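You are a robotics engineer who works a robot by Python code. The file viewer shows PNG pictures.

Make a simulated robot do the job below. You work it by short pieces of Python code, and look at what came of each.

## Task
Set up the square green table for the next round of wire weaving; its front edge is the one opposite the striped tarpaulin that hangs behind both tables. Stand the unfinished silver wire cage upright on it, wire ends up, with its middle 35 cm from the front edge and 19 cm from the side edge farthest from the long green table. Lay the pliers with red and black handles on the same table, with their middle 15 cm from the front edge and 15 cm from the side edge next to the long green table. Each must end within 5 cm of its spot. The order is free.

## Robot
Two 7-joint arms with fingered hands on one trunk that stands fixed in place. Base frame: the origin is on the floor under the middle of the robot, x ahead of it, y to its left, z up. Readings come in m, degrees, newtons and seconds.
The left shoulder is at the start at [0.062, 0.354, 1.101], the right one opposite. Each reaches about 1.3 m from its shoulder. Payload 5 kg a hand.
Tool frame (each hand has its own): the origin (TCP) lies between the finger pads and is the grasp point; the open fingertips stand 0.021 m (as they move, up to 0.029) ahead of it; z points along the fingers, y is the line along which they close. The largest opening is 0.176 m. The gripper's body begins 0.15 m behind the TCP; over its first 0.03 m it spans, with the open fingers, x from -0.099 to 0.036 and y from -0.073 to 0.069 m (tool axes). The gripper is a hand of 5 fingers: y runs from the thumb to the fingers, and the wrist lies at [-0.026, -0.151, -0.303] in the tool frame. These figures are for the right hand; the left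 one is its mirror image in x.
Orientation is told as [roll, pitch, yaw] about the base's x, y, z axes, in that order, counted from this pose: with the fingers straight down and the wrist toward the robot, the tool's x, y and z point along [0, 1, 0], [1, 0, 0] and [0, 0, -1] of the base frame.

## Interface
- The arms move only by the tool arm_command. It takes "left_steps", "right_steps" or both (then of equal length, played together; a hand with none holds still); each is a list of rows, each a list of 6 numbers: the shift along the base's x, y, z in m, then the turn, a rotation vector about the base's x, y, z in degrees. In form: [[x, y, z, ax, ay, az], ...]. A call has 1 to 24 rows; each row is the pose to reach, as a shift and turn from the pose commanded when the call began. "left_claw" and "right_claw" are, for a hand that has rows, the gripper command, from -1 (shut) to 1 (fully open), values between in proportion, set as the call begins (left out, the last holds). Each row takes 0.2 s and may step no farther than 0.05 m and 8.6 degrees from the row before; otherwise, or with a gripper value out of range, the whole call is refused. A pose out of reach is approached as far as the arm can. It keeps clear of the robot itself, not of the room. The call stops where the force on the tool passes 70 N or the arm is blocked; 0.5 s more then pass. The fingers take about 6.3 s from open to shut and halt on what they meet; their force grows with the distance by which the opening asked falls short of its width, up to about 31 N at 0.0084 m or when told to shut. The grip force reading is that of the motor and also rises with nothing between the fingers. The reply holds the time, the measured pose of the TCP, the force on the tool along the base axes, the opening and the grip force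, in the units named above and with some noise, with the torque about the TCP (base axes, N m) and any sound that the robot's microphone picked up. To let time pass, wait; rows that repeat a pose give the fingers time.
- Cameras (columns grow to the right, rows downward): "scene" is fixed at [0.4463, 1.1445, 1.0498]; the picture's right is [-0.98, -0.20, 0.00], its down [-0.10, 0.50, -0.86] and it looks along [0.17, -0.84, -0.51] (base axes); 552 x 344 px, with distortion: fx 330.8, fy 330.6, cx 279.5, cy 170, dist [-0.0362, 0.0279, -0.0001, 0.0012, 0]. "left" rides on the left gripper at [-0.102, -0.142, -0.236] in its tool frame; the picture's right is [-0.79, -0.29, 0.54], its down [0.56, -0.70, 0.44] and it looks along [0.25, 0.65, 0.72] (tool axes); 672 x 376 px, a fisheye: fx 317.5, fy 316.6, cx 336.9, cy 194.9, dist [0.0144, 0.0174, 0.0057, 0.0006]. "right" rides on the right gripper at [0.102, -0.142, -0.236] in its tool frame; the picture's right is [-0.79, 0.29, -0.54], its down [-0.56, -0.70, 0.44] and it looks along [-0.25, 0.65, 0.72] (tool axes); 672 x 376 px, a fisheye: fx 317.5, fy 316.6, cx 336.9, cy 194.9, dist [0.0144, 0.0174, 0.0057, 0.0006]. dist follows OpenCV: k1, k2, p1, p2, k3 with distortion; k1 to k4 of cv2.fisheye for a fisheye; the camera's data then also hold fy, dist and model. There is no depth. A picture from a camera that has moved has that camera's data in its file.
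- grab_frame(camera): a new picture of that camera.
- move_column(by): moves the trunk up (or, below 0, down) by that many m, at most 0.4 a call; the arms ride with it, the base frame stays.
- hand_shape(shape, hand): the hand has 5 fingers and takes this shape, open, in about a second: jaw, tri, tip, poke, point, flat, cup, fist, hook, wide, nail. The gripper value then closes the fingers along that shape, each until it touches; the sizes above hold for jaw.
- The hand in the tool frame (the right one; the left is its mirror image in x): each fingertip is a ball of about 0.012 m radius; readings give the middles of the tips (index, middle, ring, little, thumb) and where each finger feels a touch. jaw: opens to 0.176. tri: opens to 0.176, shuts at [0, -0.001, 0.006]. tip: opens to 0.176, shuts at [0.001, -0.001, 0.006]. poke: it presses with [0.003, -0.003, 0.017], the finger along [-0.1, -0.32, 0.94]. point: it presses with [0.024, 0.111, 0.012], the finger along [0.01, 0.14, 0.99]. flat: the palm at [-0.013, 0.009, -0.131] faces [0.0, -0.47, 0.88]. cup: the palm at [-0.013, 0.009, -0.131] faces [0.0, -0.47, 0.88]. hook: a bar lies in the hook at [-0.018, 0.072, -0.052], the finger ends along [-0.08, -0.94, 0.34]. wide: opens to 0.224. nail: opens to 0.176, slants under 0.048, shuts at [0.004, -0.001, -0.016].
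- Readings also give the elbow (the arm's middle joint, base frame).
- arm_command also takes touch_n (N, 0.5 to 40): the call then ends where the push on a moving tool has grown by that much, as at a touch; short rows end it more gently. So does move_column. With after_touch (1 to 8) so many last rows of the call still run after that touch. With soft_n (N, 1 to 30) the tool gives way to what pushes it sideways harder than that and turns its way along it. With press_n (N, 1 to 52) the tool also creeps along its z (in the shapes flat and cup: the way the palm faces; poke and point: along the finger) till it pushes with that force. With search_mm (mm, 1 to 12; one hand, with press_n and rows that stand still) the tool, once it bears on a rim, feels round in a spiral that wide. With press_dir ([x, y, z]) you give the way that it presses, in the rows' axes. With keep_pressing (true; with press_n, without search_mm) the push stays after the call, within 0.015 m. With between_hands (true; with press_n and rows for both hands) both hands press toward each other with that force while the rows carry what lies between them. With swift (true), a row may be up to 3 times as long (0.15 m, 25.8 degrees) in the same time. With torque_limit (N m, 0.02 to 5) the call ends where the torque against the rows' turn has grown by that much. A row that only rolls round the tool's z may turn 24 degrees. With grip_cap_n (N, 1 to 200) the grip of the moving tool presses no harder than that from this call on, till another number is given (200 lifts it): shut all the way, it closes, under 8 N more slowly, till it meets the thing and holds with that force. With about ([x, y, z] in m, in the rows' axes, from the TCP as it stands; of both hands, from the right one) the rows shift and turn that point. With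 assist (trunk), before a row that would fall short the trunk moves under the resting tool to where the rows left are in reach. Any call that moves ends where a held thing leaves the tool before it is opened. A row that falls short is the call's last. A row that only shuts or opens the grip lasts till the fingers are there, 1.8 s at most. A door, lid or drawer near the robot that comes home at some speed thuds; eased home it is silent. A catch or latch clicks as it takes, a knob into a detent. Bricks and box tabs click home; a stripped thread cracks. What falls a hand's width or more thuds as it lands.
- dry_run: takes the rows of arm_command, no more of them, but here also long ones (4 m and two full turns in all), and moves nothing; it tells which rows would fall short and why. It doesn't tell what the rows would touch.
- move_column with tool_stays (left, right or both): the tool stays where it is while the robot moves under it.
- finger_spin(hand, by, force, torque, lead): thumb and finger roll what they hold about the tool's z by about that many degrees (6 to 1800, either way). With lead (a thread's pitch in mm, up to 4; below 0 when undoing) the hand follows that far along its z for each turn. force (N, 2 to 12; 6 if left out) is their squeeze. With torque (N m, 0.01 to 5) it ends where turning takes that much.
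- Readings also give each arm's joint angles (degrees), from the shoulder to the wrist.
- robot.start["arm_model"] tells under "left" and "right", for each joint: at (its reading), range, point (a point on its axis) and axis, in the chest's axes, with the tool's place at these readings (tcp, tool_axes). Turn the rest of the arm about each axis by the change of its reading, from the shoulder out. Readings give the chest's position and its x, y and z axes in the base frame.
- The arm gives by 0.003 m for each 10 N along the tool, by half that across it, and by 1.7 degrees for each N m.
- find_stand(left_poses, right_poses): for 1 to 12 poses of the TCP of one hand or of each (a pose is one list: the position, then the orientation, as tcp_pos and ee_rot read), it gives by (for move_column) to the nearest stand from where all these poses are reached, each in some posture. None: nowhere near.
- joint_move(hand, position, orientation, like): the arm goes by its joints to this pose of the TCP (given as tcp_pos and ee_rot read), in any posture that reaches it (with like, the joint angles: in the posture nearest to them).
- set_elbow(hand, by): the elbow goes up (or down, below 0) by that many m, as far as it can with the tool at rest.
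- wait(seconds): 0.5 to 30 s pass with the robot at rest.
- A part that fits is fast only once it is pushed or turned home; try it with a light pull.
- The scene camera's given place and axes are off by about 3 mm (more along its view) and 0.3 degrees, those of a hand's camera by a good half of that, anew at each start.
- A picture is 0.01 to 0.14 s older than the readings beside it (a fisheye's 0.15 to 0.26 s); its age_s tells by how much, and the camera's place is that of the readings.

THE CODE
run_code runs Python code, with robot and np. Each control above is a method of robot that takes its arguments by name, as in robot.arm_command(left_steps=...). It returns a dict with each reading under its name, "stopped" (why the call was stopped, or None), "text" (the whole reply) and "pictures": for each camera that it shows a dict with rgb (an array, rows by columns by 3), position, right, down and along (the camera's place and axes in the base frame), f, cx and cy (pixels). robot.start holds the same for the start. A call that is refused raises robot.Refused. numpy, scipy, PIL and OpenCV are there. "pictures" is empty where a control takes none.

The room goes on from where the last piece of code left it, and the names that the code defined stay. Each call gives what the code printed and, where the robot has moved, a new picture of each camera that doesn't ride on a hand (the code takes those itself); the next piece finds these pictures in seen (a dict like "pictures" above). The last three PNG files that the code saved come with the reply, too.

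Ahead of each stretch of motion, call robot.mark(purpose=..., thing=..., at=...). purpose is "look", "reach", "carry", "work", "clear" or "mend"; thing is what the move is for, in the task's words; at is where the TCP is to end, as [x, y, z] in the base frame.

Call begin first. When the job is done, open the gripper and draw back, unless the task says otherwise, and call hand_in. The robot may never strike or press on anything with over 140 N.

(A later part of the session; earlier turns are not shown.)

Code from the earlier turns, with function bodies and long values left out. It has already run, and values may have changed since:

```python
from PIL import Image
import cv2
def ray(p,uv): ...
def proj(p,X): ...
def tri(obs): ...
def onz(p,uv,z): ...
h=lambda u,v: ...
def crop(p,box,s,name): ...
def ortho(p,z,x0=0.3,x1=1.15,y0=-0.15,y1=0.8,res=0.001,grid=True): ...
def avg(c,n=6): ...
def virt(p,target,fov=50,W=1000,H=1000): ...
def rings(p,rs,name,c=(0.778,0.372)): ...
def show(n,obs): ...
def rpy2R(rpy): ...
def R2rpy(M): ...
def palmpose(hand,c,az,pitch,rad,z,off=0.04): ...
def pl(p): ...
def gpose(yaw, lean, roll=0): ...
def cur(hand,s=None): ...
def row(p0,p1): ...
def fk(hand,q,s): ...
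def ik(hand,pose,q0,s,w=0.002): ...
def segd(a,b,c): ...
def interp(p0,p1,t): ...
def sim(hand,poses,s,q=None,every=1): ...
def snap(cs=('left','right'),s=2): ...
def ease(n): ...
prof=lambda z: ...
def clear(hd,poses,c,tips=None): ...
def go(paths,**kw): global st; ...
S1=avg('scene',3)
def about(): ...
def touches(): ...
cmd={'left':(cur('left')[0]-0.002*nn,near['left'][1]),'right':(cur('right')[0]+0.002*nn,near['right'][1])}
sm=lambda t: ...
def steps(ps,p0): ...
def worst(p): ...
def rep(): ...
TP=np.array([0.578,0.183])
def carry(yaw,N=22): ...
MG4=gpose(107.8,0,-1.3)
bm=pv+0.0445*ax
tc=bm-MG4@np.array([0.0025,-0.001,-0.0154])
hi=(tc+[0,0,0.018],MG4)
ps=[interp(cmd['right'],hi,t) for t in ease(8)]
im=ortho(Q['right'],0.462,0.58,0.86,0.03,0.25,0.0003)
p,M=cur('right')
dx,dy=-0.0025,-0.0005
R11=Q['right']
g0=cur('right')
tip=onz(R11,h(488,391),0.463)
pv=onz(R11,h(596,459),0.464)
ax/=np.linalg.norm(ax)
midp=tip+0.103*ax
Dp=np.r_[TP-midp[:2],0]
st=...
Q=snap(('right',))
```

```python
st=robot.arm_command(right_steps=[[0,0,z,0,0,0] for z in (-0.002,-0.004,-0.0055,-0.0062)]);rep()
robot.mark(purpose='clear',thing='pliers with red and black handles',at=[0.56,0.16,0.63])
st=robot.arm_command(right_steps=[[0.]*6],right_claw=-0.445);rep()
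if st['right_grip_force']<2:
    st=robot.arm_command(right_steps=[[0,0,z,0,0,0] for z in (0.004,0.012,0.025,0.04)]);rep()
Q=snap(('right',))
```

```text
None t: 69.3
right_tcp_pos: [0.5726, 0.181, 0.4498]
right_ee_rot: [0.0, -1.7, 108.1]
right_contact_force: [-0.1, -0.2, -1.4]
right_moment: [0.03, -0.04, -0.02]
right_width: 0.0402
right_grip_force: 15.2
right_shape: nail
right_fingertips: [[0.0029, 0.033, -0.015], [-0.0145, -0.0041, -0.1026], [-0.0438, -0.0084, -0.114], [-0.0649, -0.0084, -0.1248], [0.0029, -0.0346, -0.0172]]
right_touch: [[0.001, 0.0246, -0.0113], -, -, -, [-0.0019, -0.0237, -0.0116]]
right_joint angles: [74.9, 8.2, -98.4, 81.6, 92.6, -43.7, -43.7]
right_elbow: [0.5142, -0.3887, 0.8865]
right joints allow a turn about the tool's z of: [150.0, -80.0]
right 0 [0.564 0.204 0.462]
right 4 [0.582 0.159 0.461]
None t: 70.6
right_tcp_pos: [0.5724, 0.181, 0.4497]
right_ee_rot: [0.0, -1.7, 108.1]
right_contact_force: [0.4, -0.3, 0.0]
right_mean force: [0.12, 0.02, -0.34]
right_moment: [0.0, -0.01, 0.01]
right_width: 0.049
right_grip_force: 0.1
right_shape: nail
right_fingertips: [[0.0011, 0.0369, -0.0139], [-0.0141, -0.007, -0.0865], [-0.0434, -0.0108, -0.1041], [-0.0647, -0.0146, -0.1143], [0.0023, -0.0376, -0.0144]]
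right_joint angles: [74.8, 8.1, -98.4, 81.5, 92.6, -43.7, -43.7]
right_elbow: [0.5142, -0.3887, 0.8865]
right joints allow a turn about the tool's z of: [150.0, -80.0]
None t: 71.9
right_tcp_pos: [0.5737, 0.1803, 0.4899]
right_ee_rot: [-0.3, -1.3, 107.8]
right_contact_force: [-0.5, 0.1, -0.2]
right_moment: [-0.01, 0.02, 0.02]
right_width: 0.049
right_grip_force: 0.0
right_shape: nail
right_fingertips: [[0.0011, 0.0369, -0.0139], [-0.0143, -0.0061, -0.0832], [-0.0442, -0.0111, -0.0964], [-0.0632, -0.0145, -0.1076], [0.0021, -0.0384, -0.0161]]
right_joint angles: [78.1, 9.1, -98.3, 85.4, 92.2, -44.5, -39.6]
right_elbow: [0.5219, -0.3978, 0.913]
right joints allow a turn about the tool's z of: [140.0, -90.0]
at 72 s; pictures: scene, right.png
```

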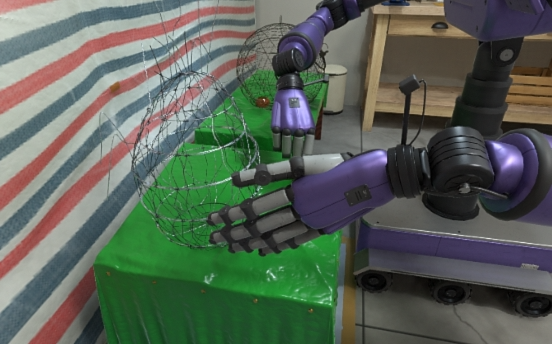

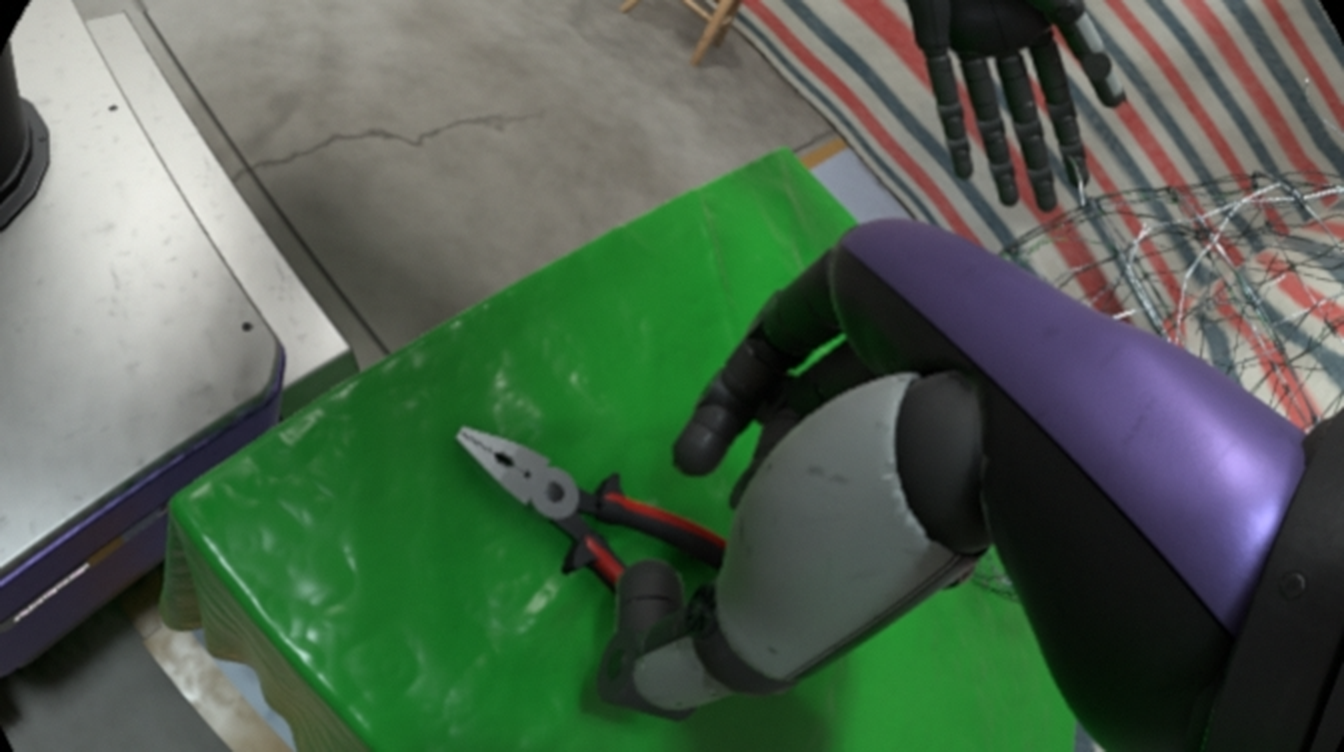

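```python
R12=Q['right']
tip=onz(R12,h(459,432),0.463);pv=onz(R12,h(555,492),0.464);ax=(pv-tip)*[1,1,0];ax/=np.linalg.norm(ax)
midp=tip+0.103*ax;corner=onz(R12,h(168,500),0.451);print('pliers mid',midp,'corner',corner,'from edges',midp[:2]-corner[:2])
if np.linalg.norm(midp[:2]-TP)<0.02:
    st=robot.arm_command(right_steps=[[float(-0.015*t),float(-0.025*t),float(0.16*t),0,0,0] for t in ease(12)],right_claw=1);rep()
S3=avg('scene',4);L7=avg('left',4);R13=avg('right',2)
Image.fromarray(np.hstack([ortho(p,0.453,0.38,1.0,0.25,0.75,0.0008) for p in (S3,L7)])).save('a.png')
Image.fromarray(np.vstack([cv2.resize(p['rgb'][0:170,140:400],None,fx=4,fy=4,interpolation=cv2.INTER_CUBIC) for p in (S1,S3)])).save('b.png')
Image.fromarray(ortho(R13,0.455)).save('c.png')
```

```text
pliers mid [0.57671438 0.18327146 0.463     ] corner [0.4253 0.0287 0.451 ] from edges [0.15141438 0.15457146]
None t: 75.0
right_tcp_pos: [0.5572, 0.1563, 0.6505]
right_ee_rot: [-0.2, -1.3, 107.9]
right_contact_force: [-0.2, -1.1, 0.5]
right_moment: [0.01, 0.0, 0.01]
right_width: 0.1759
right_grip_force: 0.0
right_shape: nail
right_fingertips: [[-0.0004, 0.0989, 0.0051], [-0.0143, -0.0061, -0.0832], [-0.0442, -0.0111, -0.0964], [-0.0632, -0.0145, -0.1076], [-0.0003, -0.1013, 0.0042]]
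right_joint angles: [88.8, 14.2, -94.0, 98.9, 95.4, -50.2, -29.4]
right_elbow: [0.5456, -0.4407, 1.0057]
right joints allow a turn about the tool's z of: [180.0, -150.0]
at 75 s; pictures: scene, a.png, b.png, c.png
```

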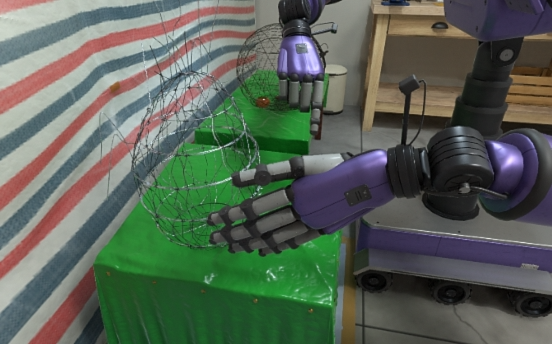

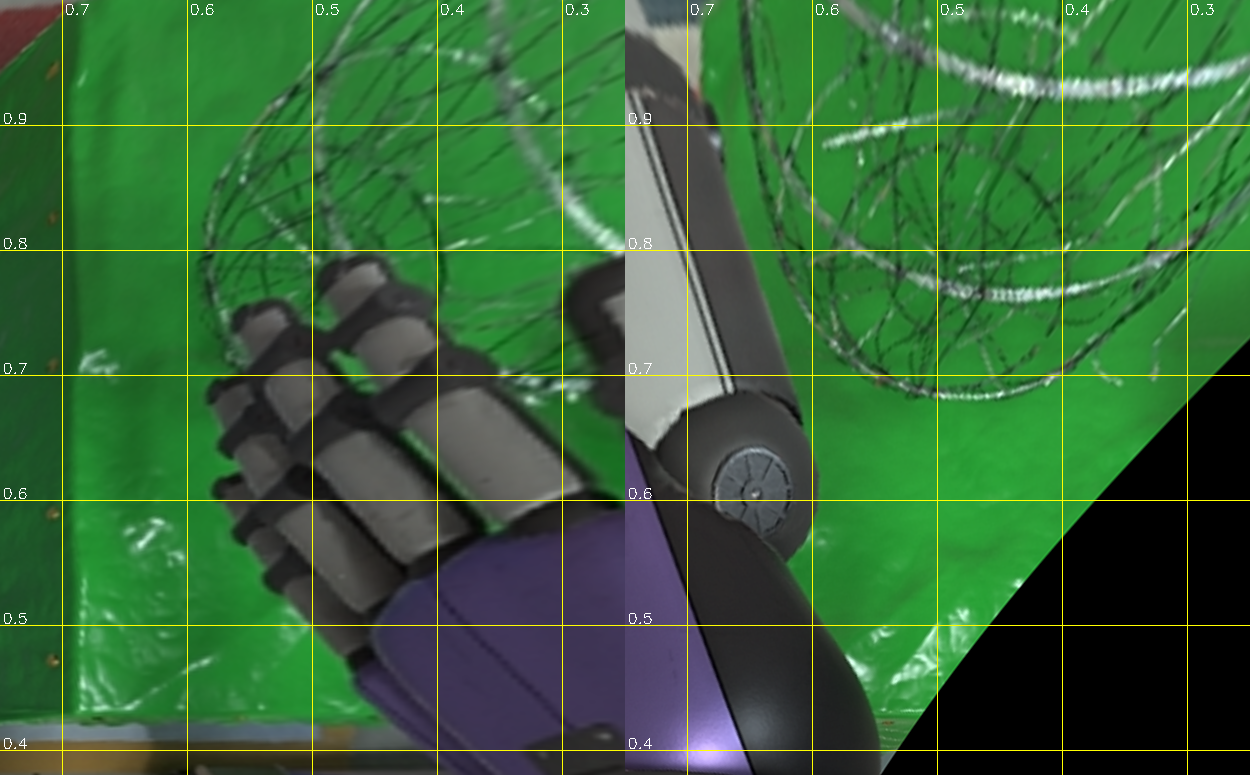

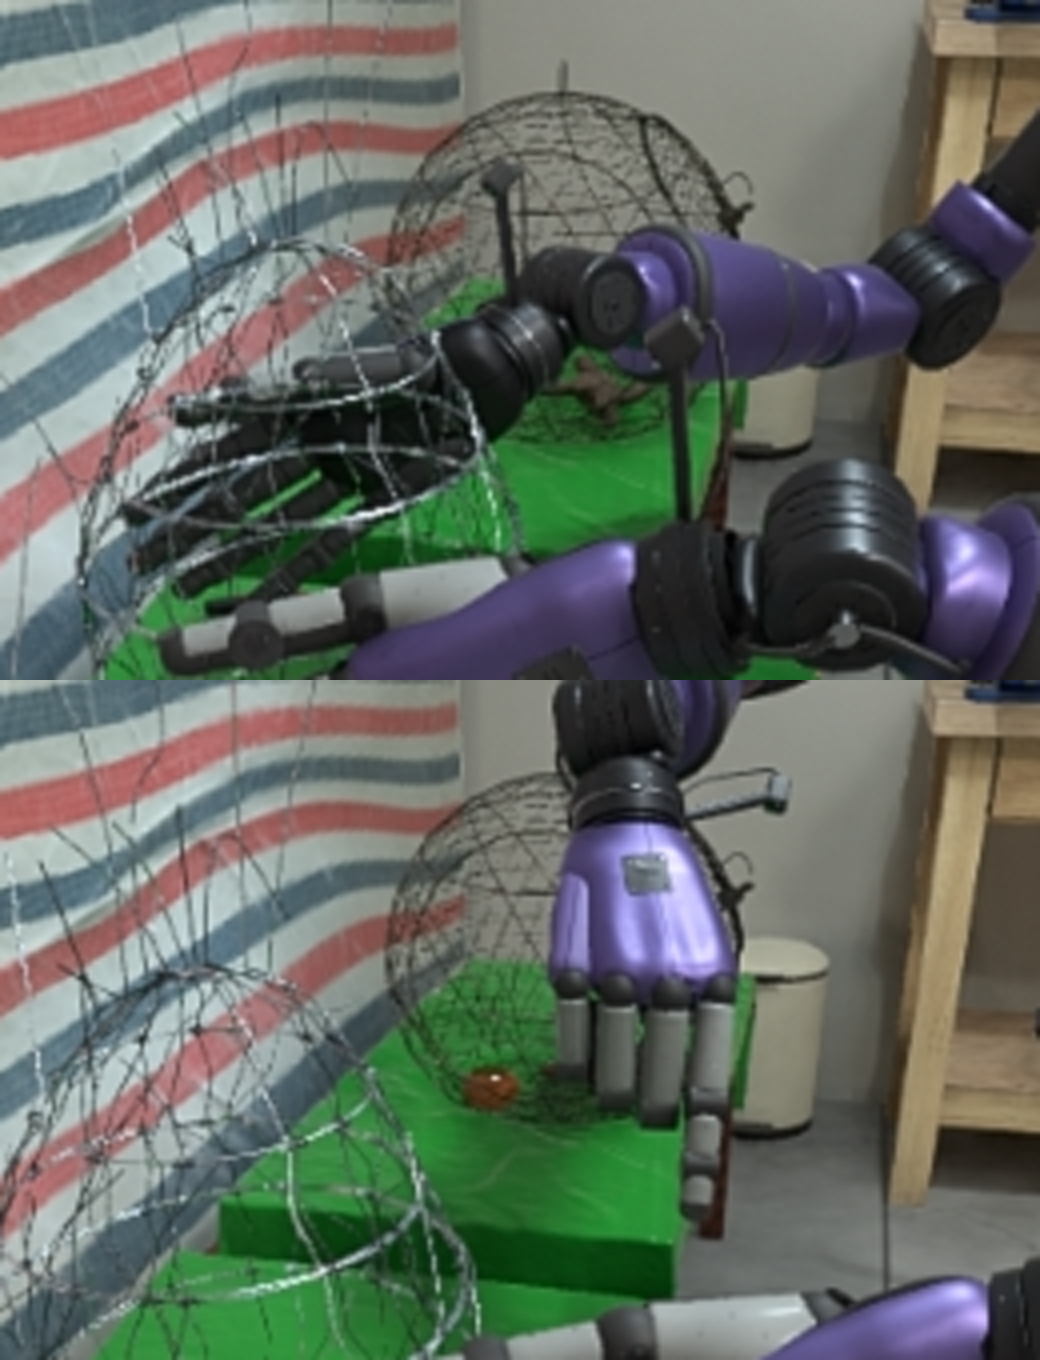

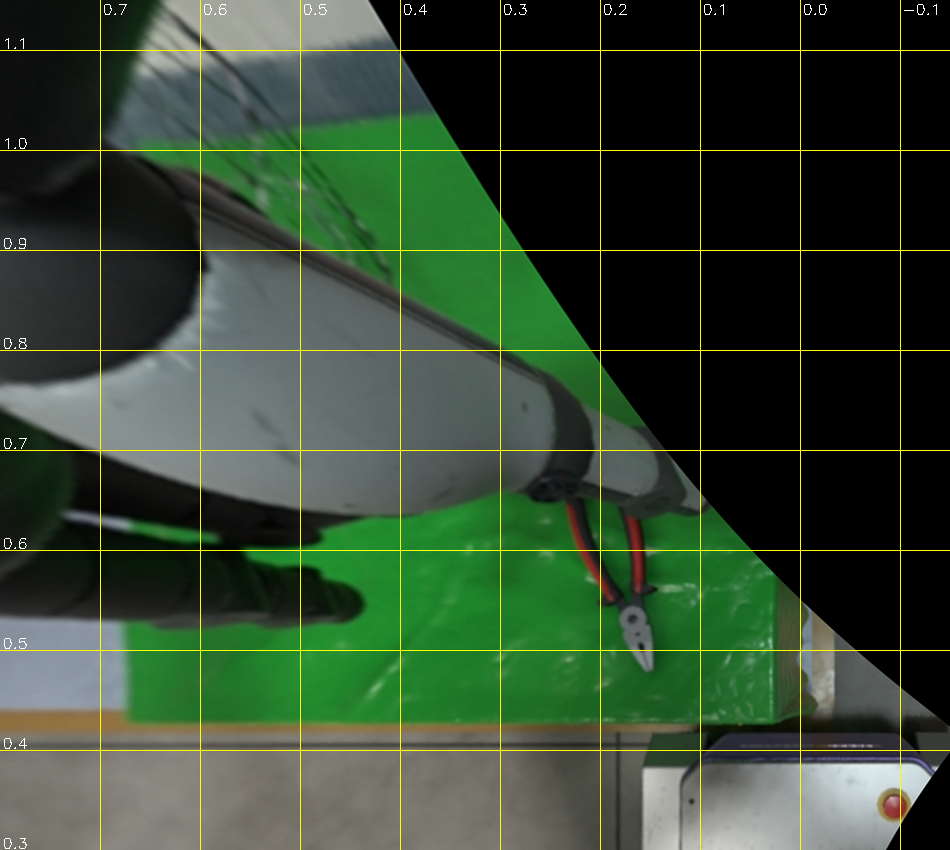

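Request:
hand_in()

```text
Handed in.
```

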